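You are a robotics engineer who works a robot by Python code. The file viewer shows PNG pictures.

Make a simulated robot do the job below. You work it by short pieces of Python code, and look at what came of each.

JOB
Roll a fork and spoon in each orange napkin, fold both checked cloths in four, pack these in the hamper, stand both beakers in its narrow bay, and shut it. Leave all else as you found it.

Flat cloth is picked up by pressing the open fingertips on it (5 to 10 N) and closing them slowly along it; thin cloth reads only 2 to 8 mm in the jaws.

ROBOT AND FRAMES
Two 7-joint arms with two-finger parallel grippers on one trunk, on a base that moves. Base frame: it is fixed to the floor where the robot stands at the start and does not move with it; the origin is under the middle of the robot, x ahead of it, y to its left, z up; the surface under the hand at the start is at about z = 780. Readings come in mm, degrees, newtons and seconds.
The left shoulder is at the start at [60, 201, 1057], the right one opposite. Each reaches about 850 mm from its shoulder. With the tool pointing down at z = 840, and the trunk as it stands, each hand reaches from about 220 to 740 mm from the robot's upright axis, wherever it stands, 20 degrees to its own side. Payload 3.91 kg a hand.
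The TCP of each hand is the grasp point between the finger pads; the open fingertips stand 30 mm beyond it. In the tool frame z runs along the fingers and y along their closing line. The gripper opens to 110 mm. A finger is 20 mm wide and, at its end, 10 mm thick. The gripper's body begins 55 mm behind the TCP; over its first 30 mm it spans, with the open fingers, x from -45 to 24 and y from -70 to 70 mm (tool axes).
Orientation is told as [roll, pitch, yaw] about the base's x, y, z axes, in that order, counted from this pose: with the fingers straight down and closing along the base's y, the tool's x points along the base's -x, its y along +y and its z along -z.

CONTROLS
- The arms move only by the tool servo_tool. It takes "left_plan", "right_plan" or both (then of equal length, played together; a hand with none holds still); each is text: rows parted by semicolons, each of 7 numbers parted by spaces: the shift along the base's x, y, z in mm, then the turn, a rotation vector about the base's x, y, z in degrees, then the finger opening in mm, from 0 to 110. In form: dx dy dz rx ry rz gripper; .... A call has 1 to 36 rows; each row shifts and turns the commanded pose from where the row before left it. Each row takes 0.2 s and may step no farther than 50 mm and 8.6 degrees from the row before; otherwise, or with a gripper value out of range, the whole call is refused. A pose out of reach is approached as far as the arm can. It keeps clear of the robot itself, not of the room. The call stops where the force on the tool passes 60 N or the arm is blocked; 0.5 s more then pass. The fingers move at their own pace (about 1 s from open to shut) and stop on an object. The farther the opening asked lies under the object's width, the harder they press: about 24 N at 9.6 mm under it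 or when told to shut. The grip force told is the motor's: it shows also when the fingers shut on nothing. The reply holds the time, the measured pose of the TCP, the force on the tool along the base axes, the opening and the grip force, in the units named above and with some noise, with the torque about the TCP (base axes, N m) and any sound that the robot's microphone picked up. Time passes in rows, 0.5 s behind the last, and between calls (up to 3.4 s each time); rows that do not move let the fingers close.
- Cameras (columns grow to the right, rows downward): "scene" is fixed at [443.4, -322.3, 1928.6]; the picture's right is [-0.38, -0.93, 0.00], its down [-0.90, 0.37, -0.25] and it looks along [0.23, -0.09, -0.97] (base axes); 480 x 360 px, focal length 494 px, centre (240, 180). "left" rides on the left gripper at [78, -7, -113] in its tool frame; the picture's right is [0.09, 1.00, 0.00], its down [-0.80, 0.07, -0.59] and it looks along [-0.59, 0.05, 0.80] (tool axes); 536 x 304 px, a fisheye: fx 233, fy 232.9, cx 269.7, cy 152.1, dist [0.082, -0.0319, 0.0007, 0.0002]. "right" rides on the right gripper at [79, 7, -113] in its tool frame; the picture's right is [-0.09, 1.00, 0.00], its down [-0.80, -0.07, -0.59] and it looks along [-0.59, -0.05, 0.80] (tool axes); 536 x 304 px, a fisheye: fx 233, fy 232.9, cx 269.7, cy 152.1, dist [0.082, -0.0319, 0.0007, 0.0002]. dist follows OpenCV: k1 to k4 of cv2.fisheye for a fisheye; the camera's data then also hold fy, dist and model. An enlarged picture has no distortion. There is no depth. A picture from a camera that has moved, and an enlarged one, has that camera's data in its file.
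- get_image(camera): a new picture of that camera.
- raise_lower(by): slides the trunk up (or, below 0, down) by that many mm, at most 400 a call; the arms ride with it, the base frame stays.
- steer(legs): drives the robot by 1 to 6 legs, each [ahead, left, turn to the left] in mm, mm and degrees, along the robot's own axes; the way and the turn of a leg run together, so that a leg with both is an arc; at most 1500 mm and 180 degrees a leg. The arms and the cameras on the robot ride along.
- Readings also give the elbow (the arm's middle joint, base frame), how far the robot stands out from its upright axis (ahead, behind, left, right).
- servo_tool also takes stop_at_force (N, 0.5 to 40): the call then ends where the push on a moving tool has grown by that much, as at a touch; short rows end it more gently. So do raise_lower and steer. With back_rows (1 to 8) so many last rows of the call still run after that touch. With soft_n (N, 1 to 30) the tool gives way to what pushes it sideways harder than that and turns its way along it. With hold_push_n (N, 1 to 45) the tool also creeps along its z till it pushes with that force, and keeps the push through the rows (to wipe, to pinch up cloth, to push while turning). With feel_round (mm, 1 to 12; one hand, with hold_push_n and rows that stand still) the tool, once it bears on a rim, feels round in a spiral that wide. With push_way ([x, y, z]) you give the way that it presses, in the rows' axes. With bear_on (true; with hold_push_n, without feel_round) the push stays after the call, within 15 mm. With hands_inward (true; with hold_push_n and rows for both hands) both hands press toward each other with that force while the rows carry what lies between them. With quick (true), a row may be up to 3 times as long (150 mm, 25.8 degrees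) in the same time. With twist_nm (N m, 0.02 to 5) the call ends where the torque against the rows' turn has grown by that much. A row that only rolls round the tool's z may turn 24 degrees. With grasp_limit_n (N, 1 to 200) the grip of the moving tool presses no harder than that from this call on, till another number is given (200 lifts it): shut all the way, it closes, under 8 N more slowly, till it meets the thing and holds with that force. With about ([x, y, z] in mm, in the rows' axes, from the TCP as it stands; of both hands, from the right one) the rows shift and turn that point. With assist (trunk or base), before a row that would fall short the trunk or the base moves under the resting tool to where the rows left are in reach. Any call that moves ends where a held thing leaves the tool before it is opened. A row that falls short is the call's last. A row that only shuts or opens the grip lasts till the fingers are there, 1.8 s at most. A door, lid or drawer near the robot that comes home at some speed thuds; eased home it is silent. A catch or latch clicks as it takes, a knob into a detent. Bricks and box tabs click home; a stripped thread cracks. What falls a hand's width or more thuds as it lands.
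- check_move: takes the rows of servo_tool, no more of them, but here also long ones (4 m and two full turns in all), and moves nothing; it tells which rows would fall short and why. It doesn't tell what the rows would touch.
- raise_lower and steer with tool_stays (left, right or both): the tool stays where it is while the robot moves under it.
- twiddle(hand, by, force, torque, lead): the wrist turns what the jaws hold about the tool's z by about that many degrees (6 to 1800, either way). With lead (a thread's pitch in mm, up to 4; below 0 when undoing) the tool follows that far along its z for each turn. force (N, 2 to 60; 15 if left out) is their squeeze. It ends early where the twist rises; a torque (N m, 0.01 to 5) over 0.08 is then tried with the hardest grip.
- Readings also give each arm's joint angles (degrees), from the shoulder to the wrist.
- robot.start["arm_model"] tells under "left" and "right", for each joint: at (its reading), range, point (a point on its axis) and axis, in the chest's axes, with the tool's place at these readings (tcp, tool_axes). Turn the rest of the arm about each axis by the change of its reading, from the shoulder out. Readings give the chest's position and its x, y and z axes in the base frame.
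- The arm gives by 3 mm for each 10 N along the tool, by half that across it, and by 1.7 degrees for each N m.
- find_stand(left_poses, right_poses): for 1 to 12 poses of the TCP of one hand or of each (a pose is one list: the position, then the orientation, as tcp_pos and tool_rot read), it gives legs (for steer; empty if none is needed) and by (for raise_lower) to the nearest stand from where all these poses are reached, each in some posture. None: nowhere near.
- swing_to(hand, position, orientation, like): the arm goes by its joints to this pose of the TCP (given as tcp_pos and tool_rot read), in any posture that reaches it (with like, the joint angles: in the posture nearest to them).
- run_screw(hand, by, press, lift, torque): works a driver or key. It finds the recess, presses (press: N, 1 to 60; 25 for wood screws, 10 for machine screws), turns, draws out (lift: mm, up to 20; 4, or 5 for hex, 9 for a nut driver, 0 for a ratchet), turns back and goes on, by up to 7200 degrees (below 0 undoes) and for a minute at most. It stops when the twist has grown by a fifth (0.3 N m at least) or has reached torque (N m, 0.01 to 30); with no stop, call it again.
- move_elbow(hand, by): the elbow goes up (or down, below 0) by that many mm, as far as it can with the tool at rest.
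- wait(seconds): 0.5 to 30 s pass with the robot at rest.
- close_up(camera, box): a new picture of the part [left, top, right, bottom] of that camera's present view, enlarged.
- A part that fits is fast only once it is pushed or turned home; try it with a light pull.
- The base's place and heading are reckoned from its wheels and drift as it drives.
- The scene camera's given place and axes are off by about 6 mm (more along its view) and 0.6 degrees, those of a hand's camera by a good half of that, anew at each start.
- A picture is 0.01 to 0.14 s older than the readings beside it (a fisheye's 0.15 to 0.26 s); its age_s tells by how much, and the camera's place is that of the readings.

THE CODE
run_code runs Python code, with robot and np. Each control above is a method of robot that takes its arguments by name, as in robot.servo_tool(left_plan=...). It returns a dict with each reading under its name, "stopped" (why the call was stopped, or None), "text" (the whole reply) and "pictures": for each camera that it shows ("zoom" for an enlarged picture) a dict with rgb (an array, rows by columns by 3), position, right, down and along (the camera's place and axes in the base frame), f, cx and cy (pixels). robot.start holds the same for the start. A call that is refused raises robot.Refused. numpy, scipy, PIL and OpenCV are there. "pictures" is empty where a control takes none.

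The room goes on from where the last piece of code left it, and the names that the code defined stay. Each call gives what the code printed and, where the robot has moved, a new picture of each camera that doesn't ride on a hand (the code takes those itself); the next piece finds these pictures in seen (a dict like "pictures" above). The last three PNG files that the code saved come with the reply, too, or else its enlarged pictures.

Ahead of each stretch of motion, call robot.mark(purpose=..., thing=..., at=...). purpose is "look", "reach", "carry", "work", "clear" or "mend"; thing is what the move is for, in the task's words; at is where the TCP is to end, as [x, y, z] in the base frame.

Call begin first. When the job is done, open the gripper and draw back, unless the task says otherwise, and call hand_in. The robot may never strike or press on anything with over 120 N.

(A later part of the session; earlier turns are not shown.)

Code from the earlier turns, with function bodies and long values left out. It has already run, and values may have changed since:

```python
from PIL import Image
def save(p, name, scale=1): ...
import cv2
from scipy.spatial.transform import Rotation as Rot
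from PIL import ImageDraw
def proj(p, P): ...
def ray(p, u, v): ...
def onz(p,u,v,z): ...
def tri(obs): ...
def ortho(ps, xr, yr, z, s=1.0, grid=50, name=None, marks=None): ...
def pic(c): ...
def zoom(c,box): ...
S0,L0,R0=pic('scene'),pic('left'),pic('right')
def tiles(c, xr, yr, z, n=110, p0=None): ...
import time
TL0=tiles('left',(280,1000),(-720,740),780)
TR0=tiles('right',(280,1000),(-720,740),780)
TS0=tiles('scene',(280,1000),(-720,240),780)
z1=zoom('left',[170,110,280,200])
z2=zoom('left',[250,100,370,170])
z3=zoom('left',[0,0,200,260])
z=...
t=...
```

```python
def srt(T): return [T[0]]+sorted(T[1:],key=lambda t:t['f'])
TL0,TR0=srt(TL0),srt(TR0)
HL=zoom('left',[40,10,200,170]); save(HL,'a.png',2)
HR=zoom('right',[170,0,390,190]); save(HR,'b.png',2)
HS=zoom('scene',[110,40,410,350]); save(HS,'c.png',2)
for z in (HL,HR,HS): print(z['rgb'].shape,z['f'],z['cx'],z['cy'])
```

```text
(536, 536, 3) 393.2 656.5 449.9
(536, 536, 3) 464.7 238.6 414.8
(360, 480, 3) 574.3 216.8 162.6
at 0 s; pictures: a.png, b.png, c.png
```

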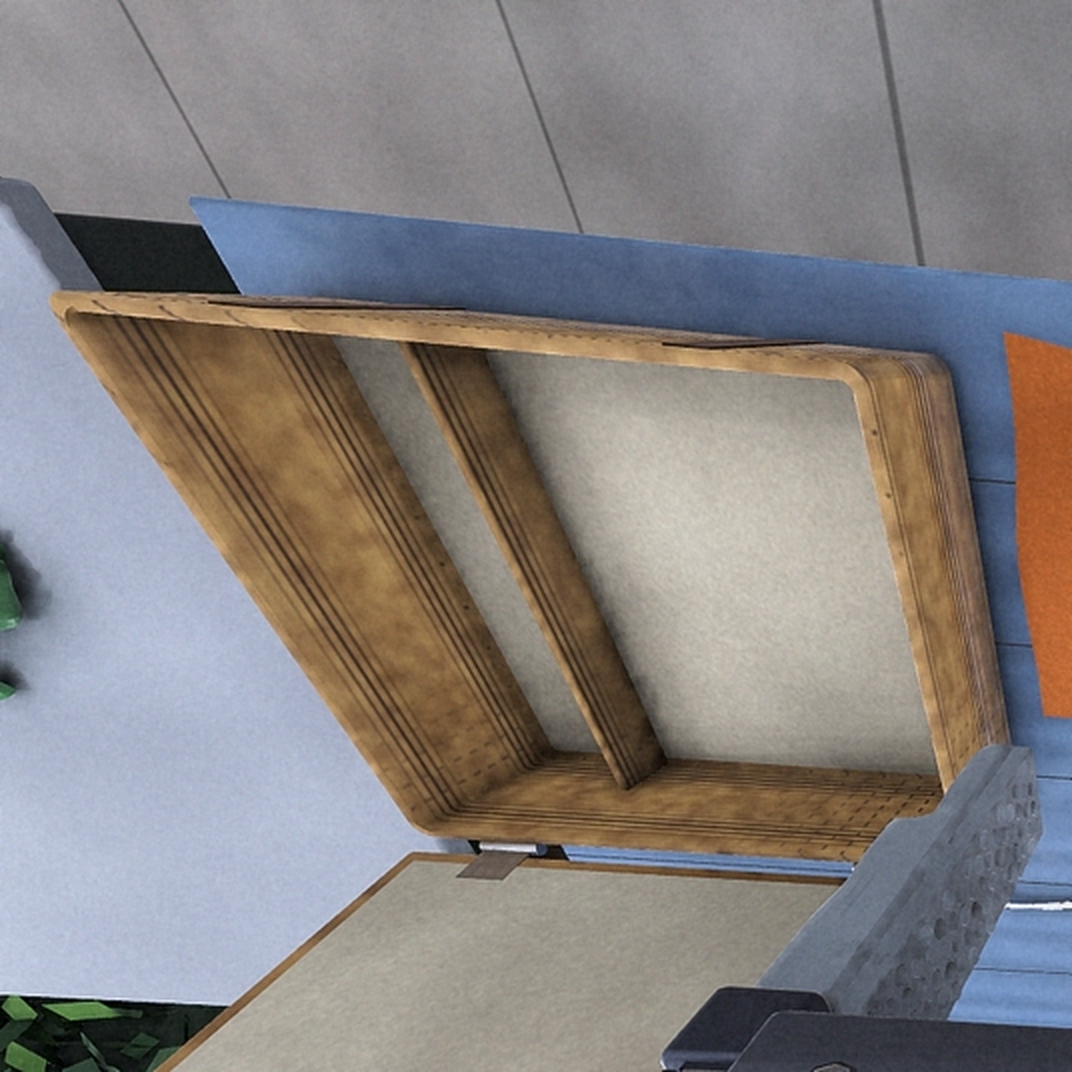

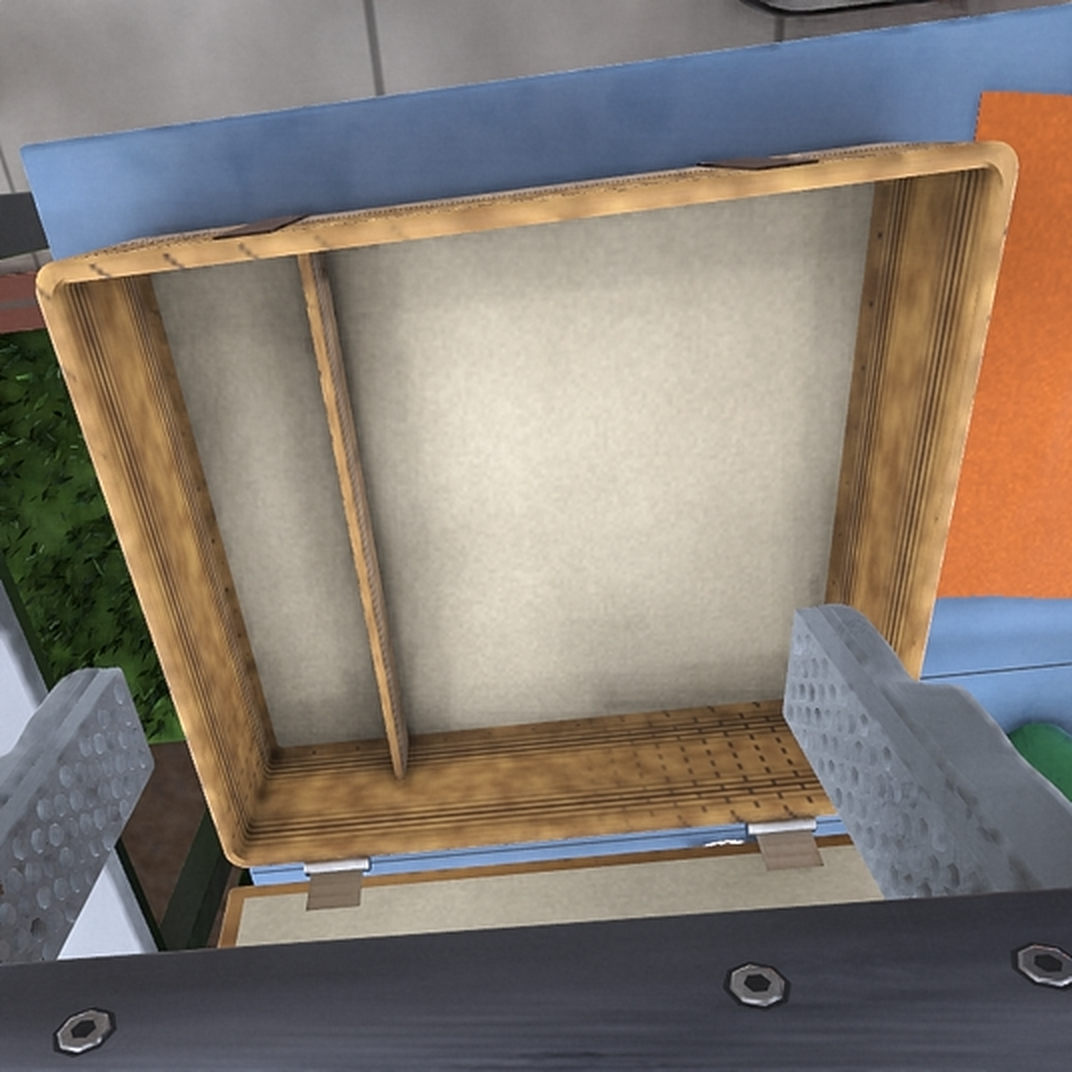

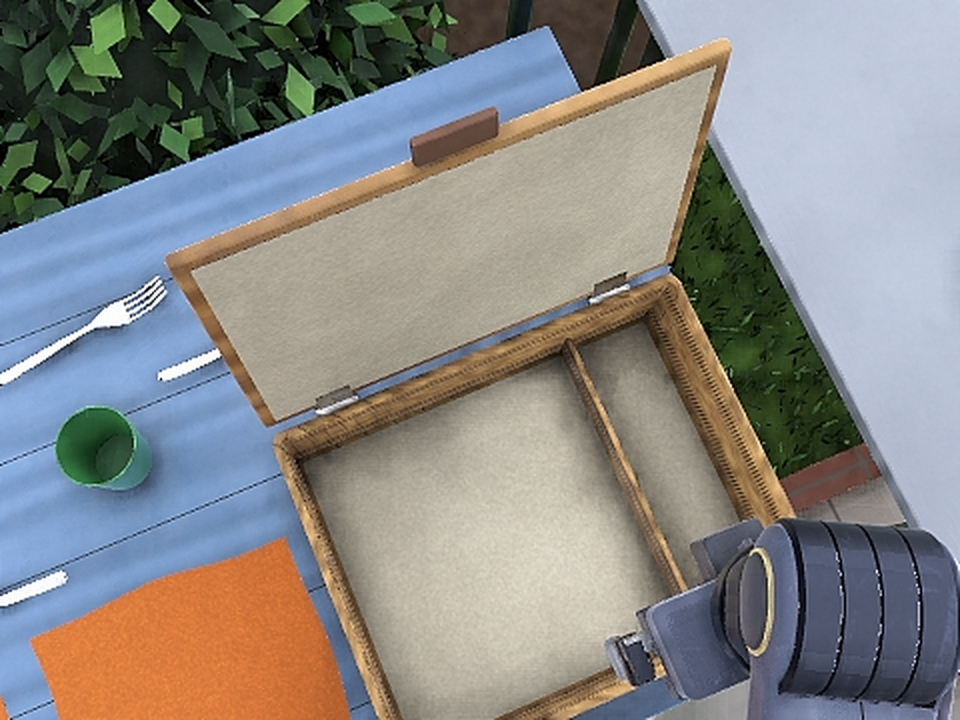

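```python
np.set_printoptions(precision=1,suppress=True,linewidth=160)
def T(name,*obs):
    X,res=tri([(p,u/2,v/2) for p,u,v in obs]); print(name,X,np.array(res)); return X
T('table near right corner',(HL,190,197),(HR,21,146))
T('napkin A near right',(HL,1004,332),(HR,982,92))
T('rim inner near right',(HL,72,311),(HR,63,286))
T('rim inner near left',(HL,850,381),(HR,996,169))
T('rim outer far right',(HL,424,834),(HR,233,865))
T('floor far right',(HL,553,750),(HR,279,746))
T('divider top far',(HL,626,789),(HR,400,778))
T('divider bottom far',(HL,666,762),(HR,409,737))
T('hinge R centre',(HL,513,848),(HR,336,866))
T('lid low right corner',(HL,412,853),(HR,230,888))
# with scene
T('S divider top far',(HS,568,342),(HR,400,778))
T('S hinge R',(HS,609,294),(HR,336,866))
T('S hinge L',(HS,337,405),(HR,782,827))
T('lid top right',(z3,78,670),(HS,728,50))
T('lid tab right',(z3,186,697),(HS,497,110))
for nm,(p,u,v) in dict(a=(HS,568,342),).items(): print(onz(p,u/2,v/2,840))
print('green base near', onz(z1,640/2,313/2,780))
for zz in (870,880,890):
    print(zz,[onz(z1,u/2,v/2,zz) for u,v in [(484,545),(722,565),(590,465),(612,653)]])
print('scene rim',[[onz(HS,u/2,v/2,zz) for u,v in [(96,447)]] for zz in (780,870,880,890)])
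```

```text
table near right corner [ 298.1 -701.   776. ] [0.6 0.6]
napkin A near right [ 320.5 -224.3  775.5] [2.5 2.5]
rim inner near right [ 349.5 -648.8  910.4] [0.6 0.6]
rim inner near left [ 344.7 -268.6  904.3] [2.1 2.1]
rim outer far right [ 661.4 -654.8  907.3] [1. 1.]
floor far right [ 647.3 -642.6  791.9] [1.4 1.4]
divider top far [ 652.1 -553.9  838. ] [1.4 1.4]
divider bottom far [ 648.7 -549.8  793.2] [2.5 2.5]
hinge R centre [ 665.2 -590.6  911.3] [1.4 1.4]
lid low right corner [ 669.1 -655.7  920.7] [1.4 1.4]
S divider top far [ 629.5 -542.8  868.1] [6.3 6.3]
S hinge R [ 643.5 -579.3  935.9] [4.4 4.4]
S hinge L [ 648.9 -317.9  917.9] [6.7 6.7]
lid top right [ 710.7 -638.7 1234.9] [5.3 5.3]
lid tab right [ 718.2 -473.7 1261. ] [4.9 4.9]
[ 633.5 -542.   840. ]
green base near [ 688.3 -105.2  780. ]
870 [array([ 722.1, -143.1,  870. ]), array([723.6, -68.3, 870. ]), array([ 688.2, -109.3,  870. ]), array([ 763.3, -103.6,  870. ])]
880 [array([ 714.2, -140.9,  880. ]), array([715.7, -67.5, 880. ]), array([ 680.9, -107.7,  880. ]), array([ 754.7, -102.1,  880. ])]
890 [array([ 706.3, -138.7,  890. ]), array([707.8, -66.7, 890. ]), array([ 673.7, -106.1,  890. ]), array([ 746. , -100.6,  890. ])]
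scene rim [[array([725.1, -71.4, 780. ])], [array([703. , -91.1, 870. ])], [array([700.6, -93.2, 880. ])], [array([698.1, -95.4, 890. ])]]
at 0 s; pictures: none, as the robot has not moved
```

```python
WL=zoom('left',[0,0,200,260]); WR=zoom('right',[336,0,536,260])
save(WL,'a.png',2); save(WR,'b.png',2)
print(WR['f'],WR['cx'],WR['cy'])
w=zoom('right',[400,0,510,110]); print(w['f'],w['cx'],w['cy']); save(w,'c.png',2); WR2=w
```

```text
125.0 267.8 267.8
275.5 -55.0 590.7
at 0 s; pictures: a.png, b.png, c.png
```

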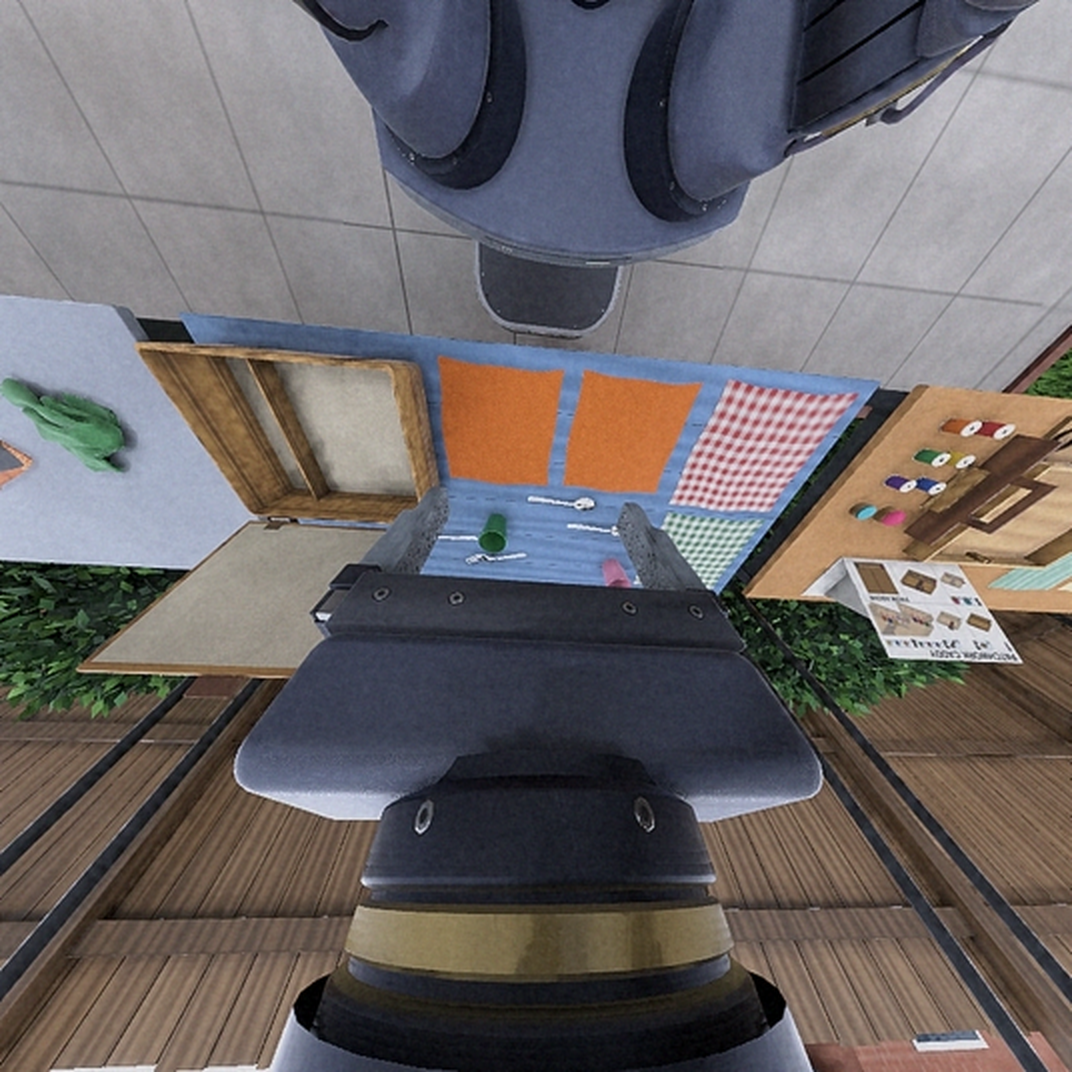

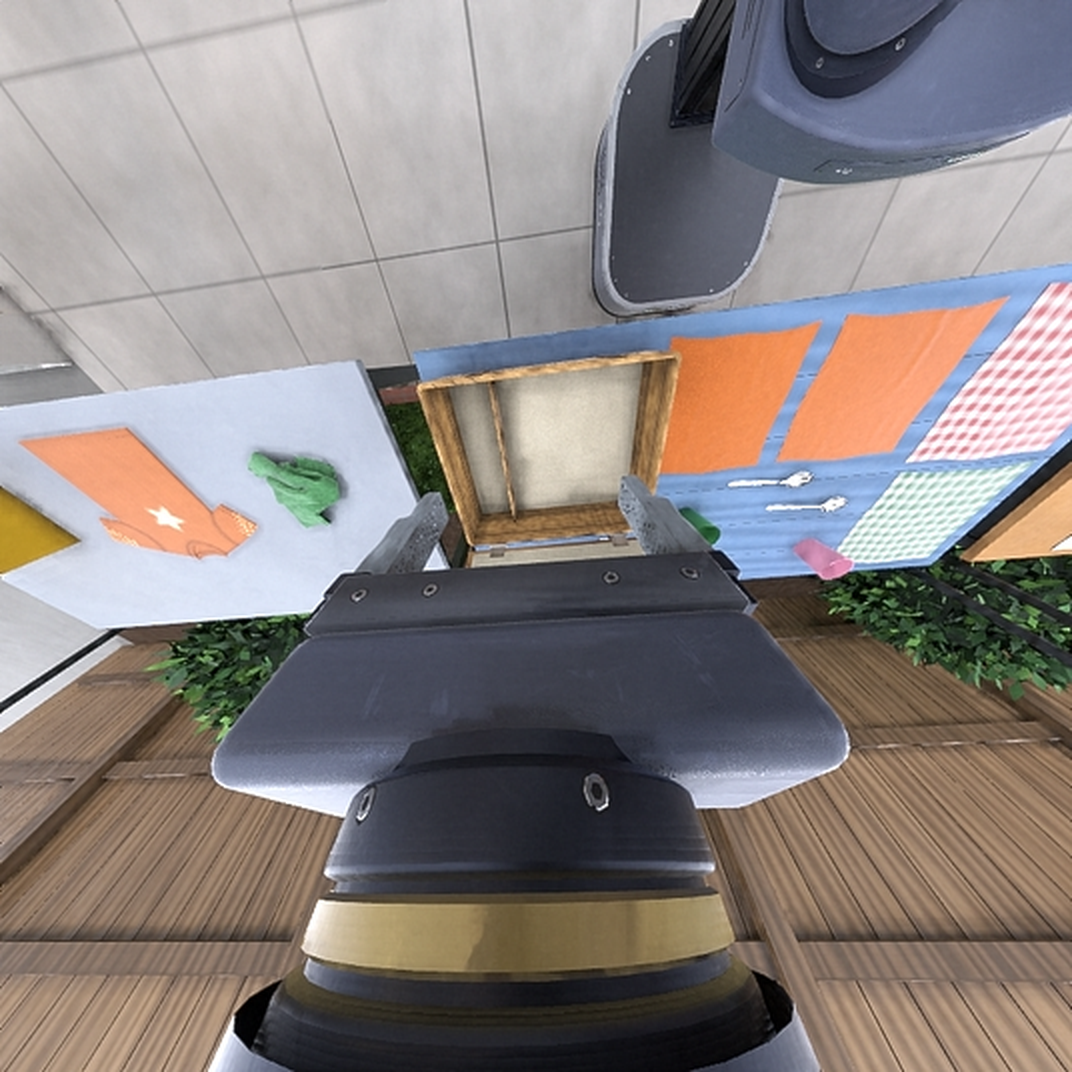

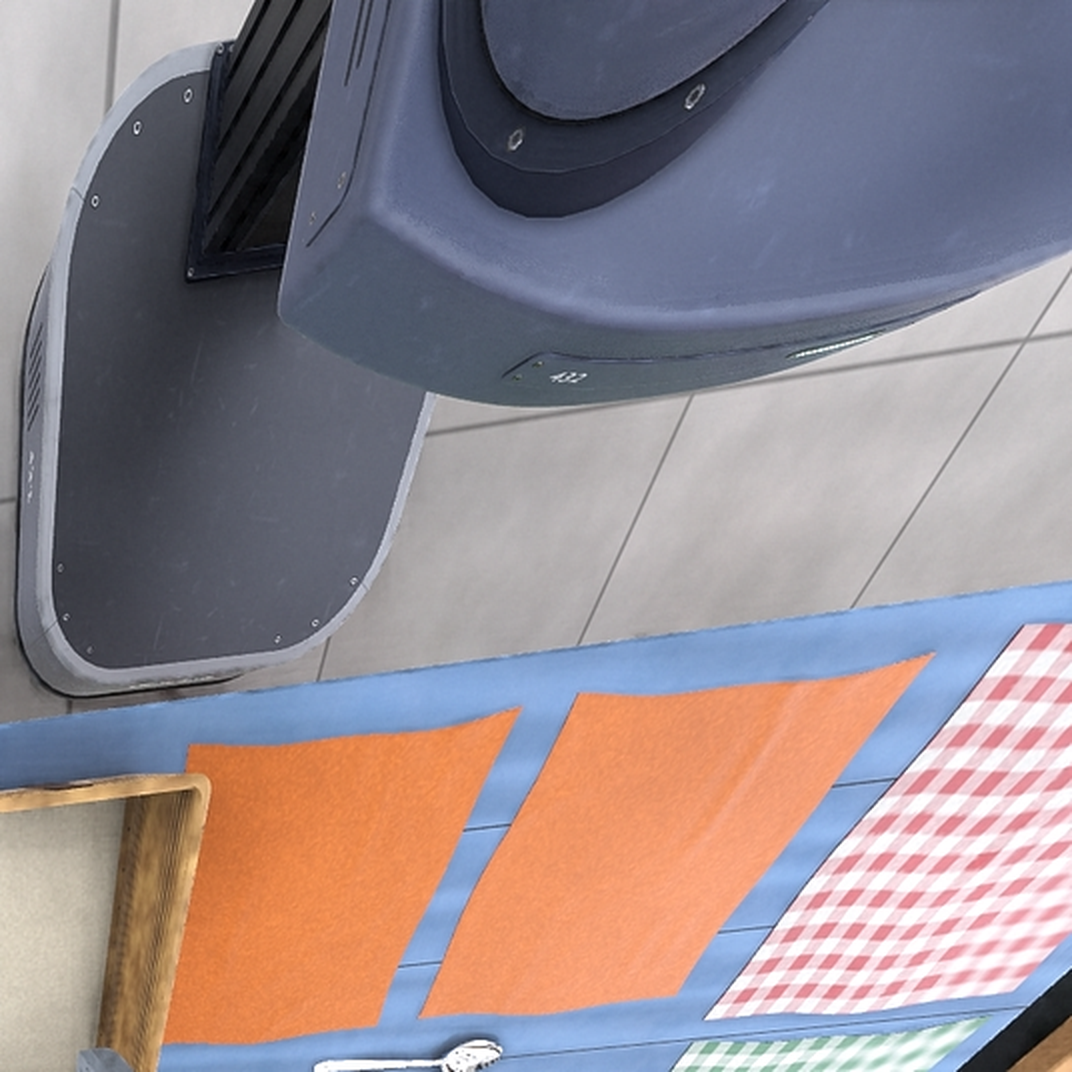

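```python
T('432',(WL,597,262),(WR2,568,378))
T('chest top right corner',(WL,383,168),(WR2,372,215))
T('chest bottom right corner?',(WL,383,168),(WR2,280,315))
for zz in (600,700,750,800): print(zz,onz(WR2,140,158,zz),onz(WR2,270,203,zz),onz(WL,570/2,266/2,zz))
for zz in (0,100,200,300): print(zz,onz(WR2,120/2,697/2,zz),onz(WL,550/2,336/2,zz))
def show(r):
    print(r['text'] if isinstance(r,dict) else r)
show(robot.find_stand(right_poses=[[778,-205,815,0,0,90],[850,-70,815,0,0,90],[450,-100,815,0,0,90]],left_poses=[[630,60,815,0,0,-90],[710,190,815,0,0,-90],[450,150,815,0,0,-90]]))
show(robot.check_move(left_plan="253 80 -470 0 0 -90 40"))
show(robot.check_move(left_plan="253 80 -470 0 0 90 40"))
show(robot.check_move(right_plan="235 500 -420 0 0 90 40"))
```

```text
432 [120.   94.4 615.2] [11.6 11.6]
chest top right corner [ 129.7 -231.1  882.5] [2.4 2.4]
chest bottom right corner? [ 127.7 -245.5  841. ] [8.4 8.4]
600 [  53.  -139.6  600. ] [116.6  92.1 600. ] [139.9  39.  600. ]
700 [  87.8 -183.9  700. ] [143.1  17.2 700. ] [159.6  31.  700. ]
750 [ 105.2 -206.   750. ] [156.3 -20.3 750. ] [169.5  27.1 750. ]
800 [ 122.6 -228.2  800. ] [169.5 -57.7 800. ] [179.4  23.1 800. ]
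0 [238.7 -35.1   0. ] [240.1  35.    0. ]
100 [244.4 -67.5 100. ] [244.3  30.7 100. ]
200 [250.1 -99.9 200. ] [248.5  26.4 200. ]
300 [ 255.9 -132.3  300. ] [252.7  22.2 300. ]
legs: None
by: None
every row is in reach
every row is in reach
every row is in reach
at 0 s; pictures: scene
```

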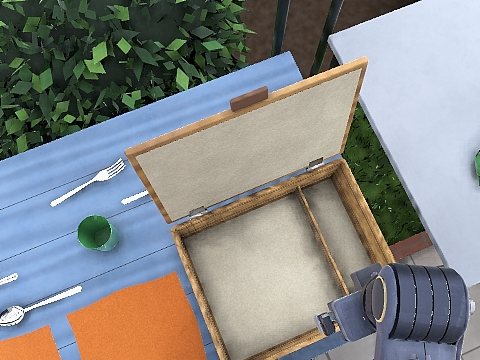

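```python
w=zoom('left',[200,0,340,20]); print(w['f'],w['cx'],w['cy'])
T('strip',(WL,597,262),(WR2,835,345))
for zz in (800,850,880,900,920):
    print(zz,onz(WL,383/2,168/2,zz),onz(WL,750/2,182/2,zz),onz(WR2,372/2,215/2,zz),'top apex',onz(WR2,800/2,310/2,zz),onz(WL,560/2,252/2,zz))
for zz in (650,700,725,750,775):
    print(zz,onz(WR2,280/2,315/2,zz), onz(WR2,540/2,406/2,zz), onz(WR2,690/2,395/2,zz),onz(WL,560/2,265/2,zz))
AM=robot.start['arm_model']
def fk(h,q,chest=None):
    m=AM[h]; R=np.eye(3); t=np.zeros(3); pts=[]; axs=[]
    for i in range(7):
        p=np.array(m['point'][i]); a=np.array(m['axis'][i]); a=a/np.linalg.norm(a)
        pts.append(R@p+t); axs.append(R@a)
        Ri=Rot.from_rotvec(a*np.radians(q[i]-m['at'][i])).as_matrix()
        t=R@(p-Ri@p)+t; R=R@Ri
    tcp=R@np.array(m['tcp'])+t; A=R@np.array(m['tool_axes']).T
    pts=np.array(pts); axs=np.array(axs)
    if chest is not None:
        c,C=chest; tcp=c+C@tcp; A=C@A; pts=c+pts@C.T; axs=axs@C.T
    return tcp,A,pts,axs
def chest_of(r): return np.array(r['chest position']),np.array(r['chest axes']).T
R0m=np.diag([-1.,1,-1])
def Rtool(rpy): return Rot.from_euler('xyz',rpy,degrees=True).as_matrix()@R0m
for h in ('left','right'):
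    t,A,pts,axs=fk(h,robot.start[h+'_joint angles'],chest_of(robot.start)); print(h,t,robot.start[h+'_tcp_pos']); print(pts)
    print(np.linalg.norm(pts[3]-pts[1]),np.linalg.norm(pts[5]-pts[3]),np.linalg.norm(t-pts[5]))
```

```text
767.3 266.6 797.1
strip [176.   60.9 840.5] [3.3 3.3]
800 [ 105.9 -262.9  800. ] [ 71.3 273.6 800. ] [  94.2 -188.5  800. ] top apex [146.7  72.  800. ] [165.1   4.  800. ]
850 [ 121.8 -243.3  850. ] [ 90.  248.9 850. ] [ 114.1 -214.2  850. ] top apex [161.9  22.9 850. ] [176.1   1.6 850. ]
880 [ 131.4 -231.6  880. ] [101.3 234.2 880. ] [ 126.1 -229.6  880. ] top apex [171.1  -6.6 880. ] [182.7   0.2 880. ]
900 [ 137.7 -223.8  900. ] [108.8 224.3 900. ] [ 134.1 -239.9  900. ] top apex [177.2 -26.2 900. ] [187.1  -0.8 900. ]
920 [ 144.1 -215.9  920. ] [116.3 214.5 920. ] [ 142.1 -250.2  920. ] top apex [183.3 -45.9 920. ] [191.6  -1.8 920. ]
650 [  70.  -161.9  650. ] [129.8  54.6 650. ] [134.4 167.8 650. ] [150.2  13.9 650. ]
700 [  87.4 -184.   700. ] [143.1  17.2 700. ] [147.3 122.4 700. ] [160.   11.4 700. ]
725 [  96.1 -195.1  725. ] [149.7  -1.5 725. ] [153.8  99.6 725. ] [164.9  10.1 725. ]
750 [ 104.9 -206.1  750. ] [156.3 -20.3 750. ] [160.2  76.9 750. ] [169.8   8.8 750. ]
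775 [ 113.6 -217.2  775. ] [162.9 -39.  775. ] [166.6  54.2 775. ] [174.8   7.5 775. ]
left [ 375.3  -17.5 1294.1] [377.0, -18.9, 1293.8]
[[  60.   146.3  905.5]
 [  60.   201.4 1056.6]
 [  89.3  192.2 1153.3]
 [ 157.5  170.7 1378.8]
 [ 227.2  110.5 1417.3]
 [ 375.2  -17.6 1499.1]
 [ 375.2  -17.5 1429.1]]
337.99078613354925 312.02306807386344 205.00113512948096
right [ 393.2 -480.1 1243.5] [394.9, -481.4, 1242.7]
[[  60.  -146.2  905.5]
 [  60.  -201.4 1056.6]
 [  80.3 -244.6 1146.1]
 [ 127.8 -345.6 1354.7]
 [ 212.6 -388.7 1384.7]
 [ 393.1 -480.3 1448.5]
 [ 393.1 -480.2 1378.5]]
338.0583904042128 312.01863528376657 205.00125708765248
at 0 s; pictures: 082_zoom.png
```

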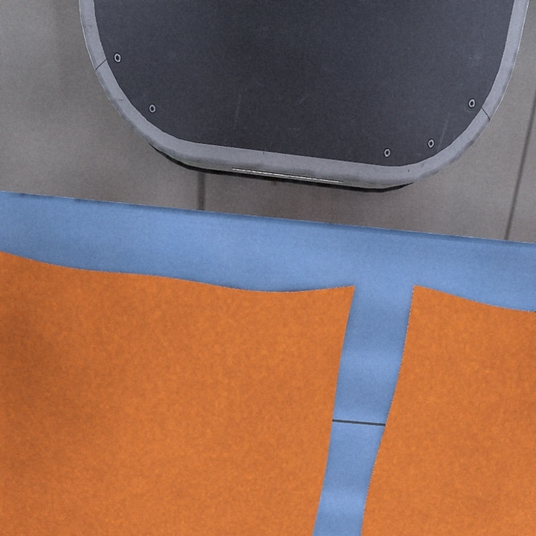

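```python
from scipy.interpolate import PchipInterpolator, CubicSpline
ST={'r':robot.start}
def upd(r):
    if 'left_tcp_pos' in r: ST['r']=r
    return r
def cur(h):
    r=ST['r']; return np.array(r[h+'_tcp_pos'],float), Rtool(r[h+'_tool_rot']), float(r[h+'_width'])
def ori(yaw=0,ty=0,tx=0):
    # yaw about z first, then lean: ty>0 = fingers point forward (+x), tx>0 = fingers point to +y
    return Rot.from_euler('x',tx,degrees=True).as_matrix()@Rot.from_euler('y',-ty,degrees=True).as_matrix()@Rot.from_euler('z',yaw,degrees=True).as_matrix()@R0m
def rpy(R): return Rot.from_matrix(R@R0m.T).as_euler('xyz',degrees=True)
def tip2tcp(tip,R,d=30): return np.asarray(tip,float)-d*R[:,2]
def rowstr(rows): return '; '.join(' '.join('%.2f'%v for v in r) for r in rows)
def legs(h,poses,off=(0,0,0)):
    p,R,g=cur(h); rows=[]
    for (p2,R2) in poses:
        p2=np.array(p2,float)-np.array(off)
        rows.append(list(p2-p)+list(np.degrees(Rot.from_matrix(R2@R.T).as_rotvec()))+[40]); p,R=p2,R2
    return rowstr(rows)
def chk(L=None,R=None,off=(0,0,0)):
    kw={}
    if L: kw['left_plan']=legs('left',L,off)
    if R: kw['right_plan']=legs('right',R,off)
    try:
        r=robot.check_move(**kw); return r['text']
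    except robot.Refused as e: return 'REFUSED '+str(e)
off=(95,55,0)
def tp(x,y,z,R): return (tip2tcp([x,y,z],R),R)
print('fork2',chk(R=[tp(650,-150,1000,ori(-90)),tp(780,-215,781,ori(-90,0,-15))],off=off))
print('fork2+',chk(R=[tp(650,-150,1000,ori(90)),tp(780,-215,781,ori(90,0,-15))],off=off))
for ty in (10,14,18):
    print('fork1',ty,chk(R=[tp(650,-150,1000,ori(-90)),tp(842,-40,781,ori(-100,ty,-12))],off=off))
print('fork1 to B',chk(L=[tp(600,450,950,ori(-90))],R=[tp(500,270,781,ori(-90,14,-12))],off=off))
for yc in (-95,205):
  for x in (340,575):
    for nm,(a,b) in dict(y0=(0,0),out=(-90,90)).items():
        print(yc,x,nm,chk(L=[tp(x,yc+85,900,ori(a)),tp(x,yc+85,781,ori(a))],R=[tp(x,yc-85,900,ori(b)),tp(x,yc-85,781,ori(b))],off=off))
```

```text
fork2 every row is in reach
fork2+ every row is in reach
fork1 10 right hand would fall short: row 2 (row 2: joint 4 at its end (1 is at the shoulder); short by 22.0 mm and 1.0 degrees; no clear posture reaches the last pose from here; it does with the base 100.0 mm ahead and 0.0 to the left; it does with the tool turned by [17.0, -23.0, 8.0] degrees about the base axes; with assist the robot looks for a place from which the rows are in reach)
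fork1 14 every row is in reach
fork1 18 every row is in reach
fork1 to B every row is in reach
-95 340 y0 every row is in reach
-95 340 out left hand would fall short: row 2 (row 2: the arm would meet the robot's body; short by 114.0 mm and 0.0 degrees; the last pose is in reach with the trunk moved by -150.0 mm; with assist the robot looks for a place from which the rows are in reach)
right hand would fall short: row 2 (row 2: the arm would meet the robot's body; short by 113.0 mm and 0.0 degrees; the last pose is in reach with the trunk moved by -150.0 mm; with assist the robot looks for a place from which the rows are in reach)
-95 575 y0 every row is in reach
-95 575 out every row is in reach
205 340 y0 every row is in reach
205 340 out left hand would fall short: row 2 (row 2: the arm would meet the robot's body; short by 114.0 mm and 0.0 degrees; the last pose is in reach with the trunk moved by -150.0 mm; with assist the robot looks for a place from which the rows are in reach)
right hand would fall short: row 2 (row 2: the arm would meet the robot's body; short by 114.0 mm and 0.0 degrees; the last pose is in reach with the trunk moved by -150.0 mm; with assist the robot looks for a place from which the rows are in reach)
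205 575 y0 every row is in reach
205 575 out every row is in reach
at 0 s; pictures: scene
```

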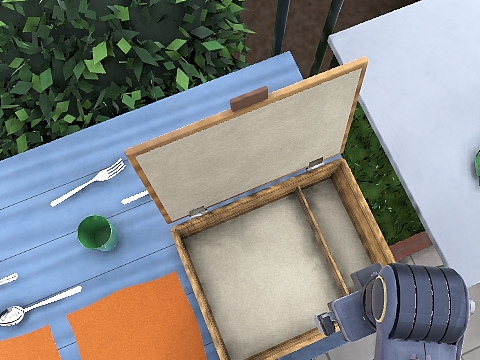

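```python
def brief(r):
    s='t=%.1f stop=%s base=%s chest=%s'%(r.get('time_s',-1),r['stopped'],r.get('robot x, y, heading'),r.get('chest position'))
    for h in ('left','right'):
        s+='\n %s p=%s rot=%s F=%s T=%s w=%s g=%s elbow=%s q=%s'%(h[0].upper(),r[h+'_tcp_pos'],r[h+'_tool_rot'],r[h+'_ft_force'],r[h+'_torque'],r[h+'_width'],r[h+'_grip_force'],r[h+'_elbow'],r[h+'_joint angles'])
    known=('time_s','left_','right_','trunk travel','robot x','stands out','chest ')
    ex=[l for l in r['text'].split('\n') if not l.startswith(known)]
    if ex: s+='\n  >> '+' | '.join(ex)
    print(s)
robot.mark(purpose='reach',thing='fork and spoon',at=[780,-207,812])
r=upd(robot.steer(legs=[[92,52,0]])); brief(r); print(r['pictures'].keys())
L1,R1=pic('left'),pic('right')
TL1=srt(tiles('left',(300,900),(-380,380),780,p0=L1))
ortho([t for t in TL1 if t['f']>500 or t is L1],(250,1020),(-400,720),780,1.3,name='a.png')
```

```text
t=1.6 stop=None base=[91.4, 53.0, 0.0] chest=[94.5, 52.9, 1056.3]
 L p=[470.7, 35.3, 1293.7] rot=[0.1, 0.1, 0.0] F=[-0.2, 0.1, 0.1] T=[-0.02, -0.03, 0.02] w=110.1 g=0.0 elbow=[251.0, 224.0, 1379.0] q=[-54.9, 30.3, -12.6, 51.1, -8.9, 112.9, 40.8]
 R p=[487.9, -426.9, 1242.4] rot=[0.2, 0.1, 0.1] F=[-0.3, 0.1, -0.4] T=[-0.02, -0.05, 0.0] w=110.1 g=0.1 elbow=[220.0, -292.0, 1355.0] q=[26.1, 12.9, 7.6, 51.7, -21.6, 107.6, -26.9]
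dict_keys([])
at 2 s; pictures: scene, a.png
```

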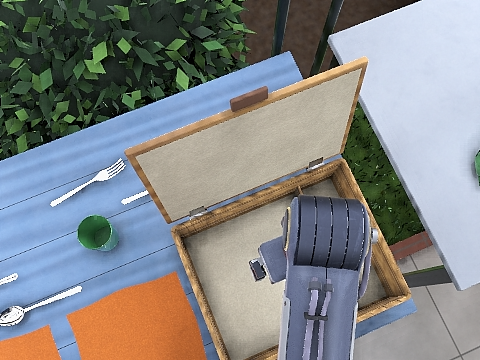

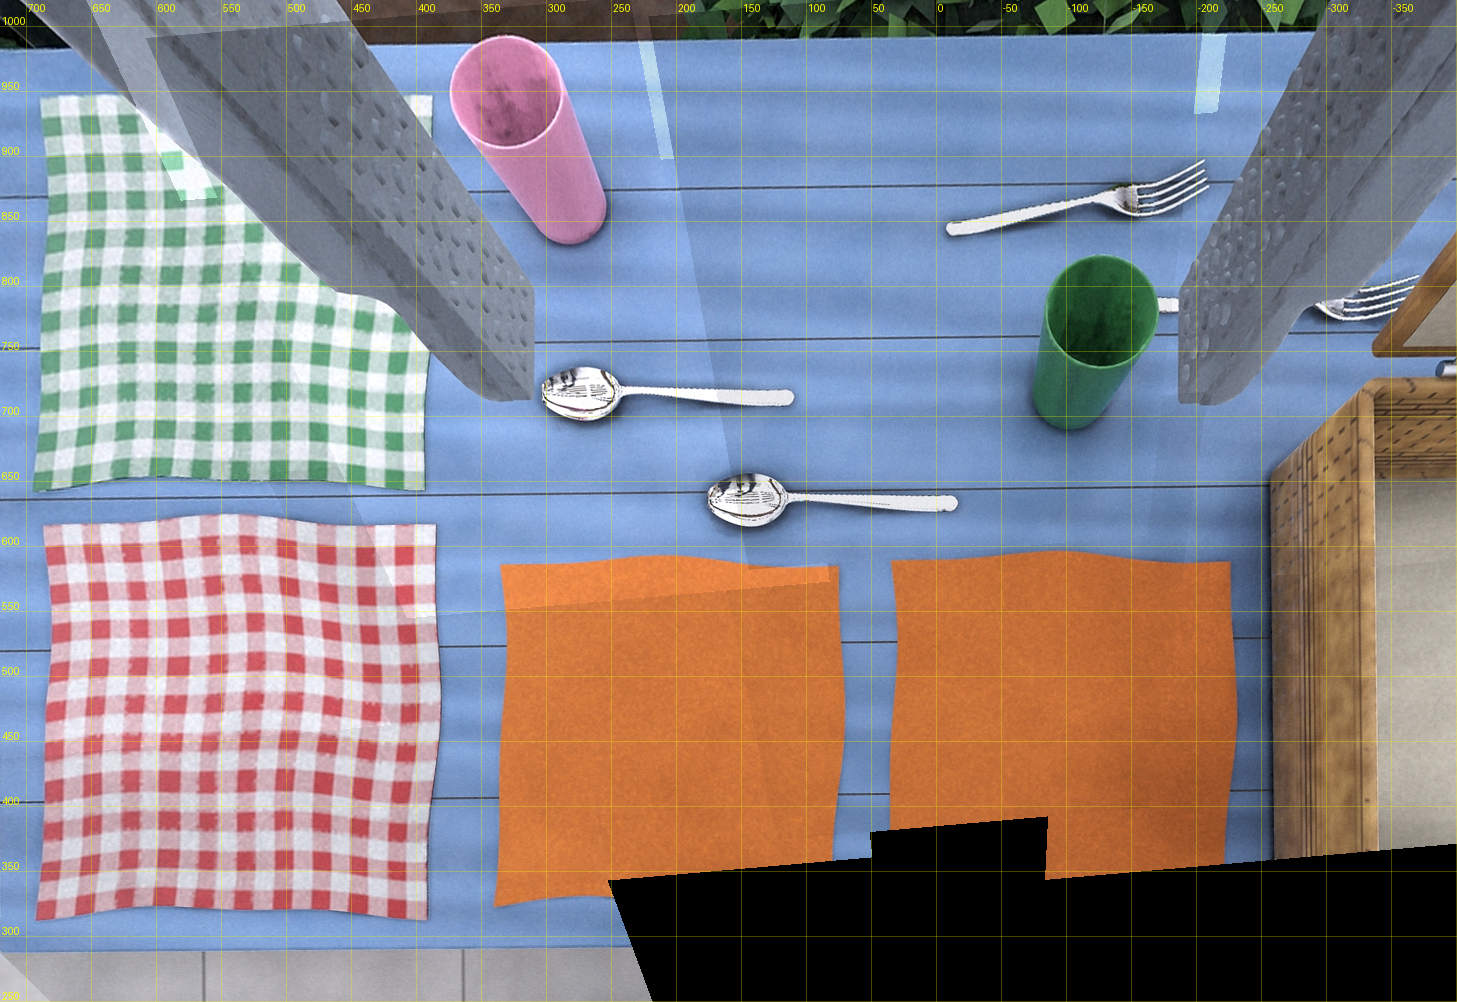

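```python
ZT=780.
def handpts(g):
    P=[]
    def box(x,y,z,n=12):
        gs=[np.linspace(a,b,max(2,int(abs(b-a)/n)+2)) for a,b in (x,y,z)]
        G=np.stack(np.meshgrid(*gs,indexing='ij'),-1).reshape(-1,3)
        on=np.zeros(len(G),bool)
        for i,(a,b) in enumerate((x,y,z)): on|=np.isclose(G[:,i],a)|np.isclose(G[:,i],b)
        return G[on]
    f=np.vstack([box((-10,10),(s*g/2,s*(g/2+10)),(0,30)) for s in (1,-1)]+[box((-12,12),(s*g/2,s*(g/2+18)),(-55,0)) for s in (1,-1)])
    b=np.vstack([box((-45,24),(-70,70),(-85,-55)),box((-45,40),(-68,68),(-135,-85)),box((55,100),(-30,30),(-138,-95))])
    th=np.linspace(0,2*np.pi,16,endpoint=False)
    w=np.array([[58*np.cos(t),58*np.sin(t),z] for t in th for z in np.arange(-135,-265,-20)])
    return f,np.vstack([b,w])
def sd_box(P,c,half,R=np.eye(3)):
    q=np.abs((P-c)@R)-half
    return np.linalg.norm(np.maximum(q,0),axis=1)+np.minimum(q.max(1),0)
def sd_cyl(P,c,r0,r1,z0,z1):
    rr=r0+(r1-r0)*np.clip((P[:,2]-z0)/(z1-z0),0,1)
    q=np.stack([np.hypot(P[:,0]-c[0],P[:,1]-c[1])-rr,np.maximum(P[:,2]-z1,z0-P[:,2])],1)
    return np.linalg.norm(np.maximum(q,0),axis=1)+np.minimum(q.max(1),0)
def bx(x,y,z): 
    c=np.array([np.mean(x),np.mean(y),np.mean(z)]); h=np.abs(np.array([np.diff(x)[0],np.diff(y)[0],np.diff(z)[0]]))/2
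    return lambda P: sd_box(P,c,h)
Rl=Rot.from_euler('y',10.5,degrees=True).as_matrix()
OBS={'table':bx((286,990),(-700,722),(740,ZT)),
 'wallL':bx((335,662),(-272,-258),(780,908)),'wallR':bx((335,662),(-660,-646),(780,908)),
 'wallN':bx((335,349),(-660,-258),(780,908)),'wallF':bx((648,662),(-660,-258),(780,908)),
 'lid':lambda P: sd_box(P,np.array([708,-458,1077]),np.array([10,201,165]),Rl),
 'green':lambda P: sd_cyl(P,(714,-103),28,38,780,880),'pink':lambda P: sd_cyl(P,(858,280),28,38,780,885)}
def clear(poses):
    out={}
    for i,(p,R,g) in enumerate(poses):
        f,b=handpts(g); F=p+f@R.T; B=p+b@R.T
        for k,o in OBS.items():
            d=o(B).min() if k=='table' else min(o(B).min(),o(F).min())
            if d<out.get(k,(1e9,))[0]: out[k]=(round(float(d)),i)
    return {k:v for k,v in out.items() if v[0]<45}
from scipy.spatial import cKDTree
def handgap(A,B):
    m=1e9
    for (p,R,g),(p2,R2,g2) in zip(A,B):
        a=p+np.vstack(handpts(g))@R.T; b=p2+np.vstack(handpts(g2))@R2.T
        m=min(m,cKDTree(a).query(b)[0].min())
    return round(m)
GC={'left':110.,'right':110.}
def path(W,step=40,rstep=7.5,ease=True,n=None,start=None):
    # W: {hand:[(pos,R,grip),...]} same count for both hands; returns poses per row
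    hs=list(W); K=len(W[hs[0]]); data={}
    for h in hs:
        p,R,_=cur(h) if not(start and h in start) else start[h]
        seq=[(p,R,GC[h])]
        for (a,b,c) in W[h]:
            seq.append((seq[-1][0] if a is None else np.array(a,float),seq[-1][1] if b is None else b,seq[-1][2] if c is None else c))
        data[h]=seq
    d=np.zeros(K)
    for h in hs:
        s=data[h]
        for k in range(K):
            d[k]=max(d[k],np.linalg.norm(s[k+1][0]-s[k][0])/step,np.degrees(Rot.from_matrix(s[k+1][1]@s[k][1].T).magnitude())/rstep,0.3)
    kn=np.r_[0,np.cumsum(d)]; fs={}
    for h in hs:
        s=data[h]; Rm=s[len(s)//2][1]
        V=np.array([np.r_[a,Rot.from_matrix(b@Rm.T).as_rotvec(),c] for a,b,c in s]); fs[h]=(PchipInterpolator(kn,V),Rm)
    u=np.linspace(0,kn[-1],400); c=np.zeros(399)
    for h in hs:
        V=fs[h][0](u); Rs=Rot.from_rotvec(V[:,3:6])
        c=np.maximum(c,np.maximum(np.linalg.norm(np.diff(V[:,:3],axis=0),axis=1)/step,np.degrees((Rs[1:]*Rs[:-1].inv()).magnitude())/rstep))
    c=np.maximum(c,0.25*np.diff(u)); C=np.r_[0,np.cumsum(c)]
    N=n or int(np.ceil(C[-1]+(1.0 if ease else 0)))
    N=max(N,1); w=np.ones(N)
    if ease and N>=3: w[0]=0.55; w[-1]=0.45
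    uu=np.interp(np.cumsum(w)/w.sum()*C[-1],C,u); out={}
    for h in hs:
        V=fs[h][0](uu); out[h]=[data[h][0]]+[(v[:3],Rot.from_rotvec(v[3:6]).as_matrix()@fs[h][1],float(np.clip(v[6],0,110))) for v in V]
    return out
def torows(P): return [list(b[0]-a[0])+list(np.degrees(Rot.from_matrix(b[1]@a[1].T).as_rotvec()))+[b[2]] for a,b in zip(P[:-1],P[1:])]
def vet(PP,reach=True):
    for h,P in PP.items(): print(h,len(P)-1,'rows; clearance',clear(P))
    if len(PP)==2: print('hand gap',handgap(PP['left'],PP['right']))
    else:
        h=list(PP)[0]; o='left' if h=='right' else 'right'; print('hand gap',handgap(PP[h],[cur(o)]*len(PP[h])))
    if reach:
        try: print(robot.check_move(**{h+'_plan':rowstr(torows(P)[:36]) for h,P in PP.items()})['text'])
        except robot.Refused as e: print('REFUSED',e)
def play(PP,hold=0,quiet=False,**kw):
    rows={h:torows(P)+[[0]*6+[P[-1][2]]]*hold for h,P in PP.items()}
    N=len(list(rows.values())[0])
    for i in range(0,N,36):
        r=upd(robot.servo_tool(**{h+'_plan':rowstr(v[i:i+36]) for h,v in rows.items()},**kw))
        for h in rows: GC[h]=rows[h][min(i+35,N-1)][6]
        if r['stopped']: break
    if not quiet or r['stopped']: brief(r)
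    return r
def at(x,y,z,R,g=None): return (tip2tcp([x,y,z],R),R,g)
RF2=ori(-90,0,-15); RS=ori(-90)
PP=path({'left':[at(580,110,1080,ori(-55),60),at(630,85,860,RS,40)],'right':[at(620,-200,1110,ori(-60,0,-8),60),at(778,-195,915,RF2,40)]},step=45)
vet(PP)
print({k:(type(v)) for k,v in robot.check_move(left_plan='0 0 -10 0 0 0 110').items()})
```

```text
left 15 rows; clearance {}
right 15 rows; clearance {'lid': (33, 12)}
hand gap 110
every row is in reach
{'stopped': <class 'NoneType'>, 'text': <class 'str'>, 'every row is in reach': <class 'str'>, 'pictures': <class 'dict'>}
at 2 s; pictures: scene
```

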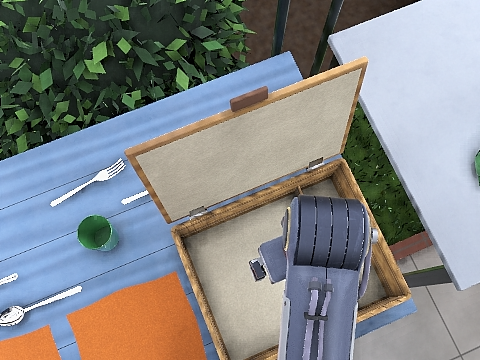

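```python
robot.mark(purpose='reach',thing='fork and spoon',at=[780,-207,812])
r=play(PP)
L2,R2=pic('left'),pic('right')
def zoomat(c,P,n,p0=None):
    p0=p0 or pic(c); u,v=proj(p0,P); h,w=p0['rgb'].shape[:2]
    u=min(max(u,n/2),w-n/2); v=min(max(v,n/2),h-n/2)
    return zoom(c,[u-n/2,v-n/2,u+n/2,v+n/2])
ZL2=zoomat('left',[630,85,785],190,L2); ZR2=zoomat('right',[780,-250,785],150,R2)
im=Image.new('RGB',(1072,608)); im.paste(Image.fromarray(L2['rgb']),(0,0)); im.paste(Image.fromarray(R2['rgb']),(536,0)); im.crop((0,0,1072,304)).save('a.png')
save(ZL2,'b.png',2); save(ZR2,'c.png',2)
```

```text
t=5.6 stop=None base=[91.5, 53.0, 0.0] chest=[95.6, 53.6, 1056.4]
 L p=[628.5, 86.1, 891.0] rot=[0.1, 0.0, -89.9] F=[-0.2, 0.5, -0.3] T=[-0.07, -0.03, 0.02] w=40.2 g=0.1 elbow=[412.0, 234.0, 1272.0] q=[-19.9, 54.8, 0.3, 78.5, -23.3, 55.9, -55.1]
 R p=[776.5, -186.6, 945.7] rot=[-0.1, -15.0, -90.1] F=[-0.3, -0.1, -0.5] T=[0.0, -0.03, 0.01] w=39.9 g=0.1 elbow=[466.0, -169.0, 1182.0] q=[-4.1, 68.3, -0.1, 30.2, -35.1, 85.3, 98.3]
  >> left joints allow a turn about the tool's z of: [130.0, -280.0] | right joints allow a turn about the tool's z of: [80.0, -270.0]
at 6 s; pictures: scene, a.png, b.png, c.png
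```

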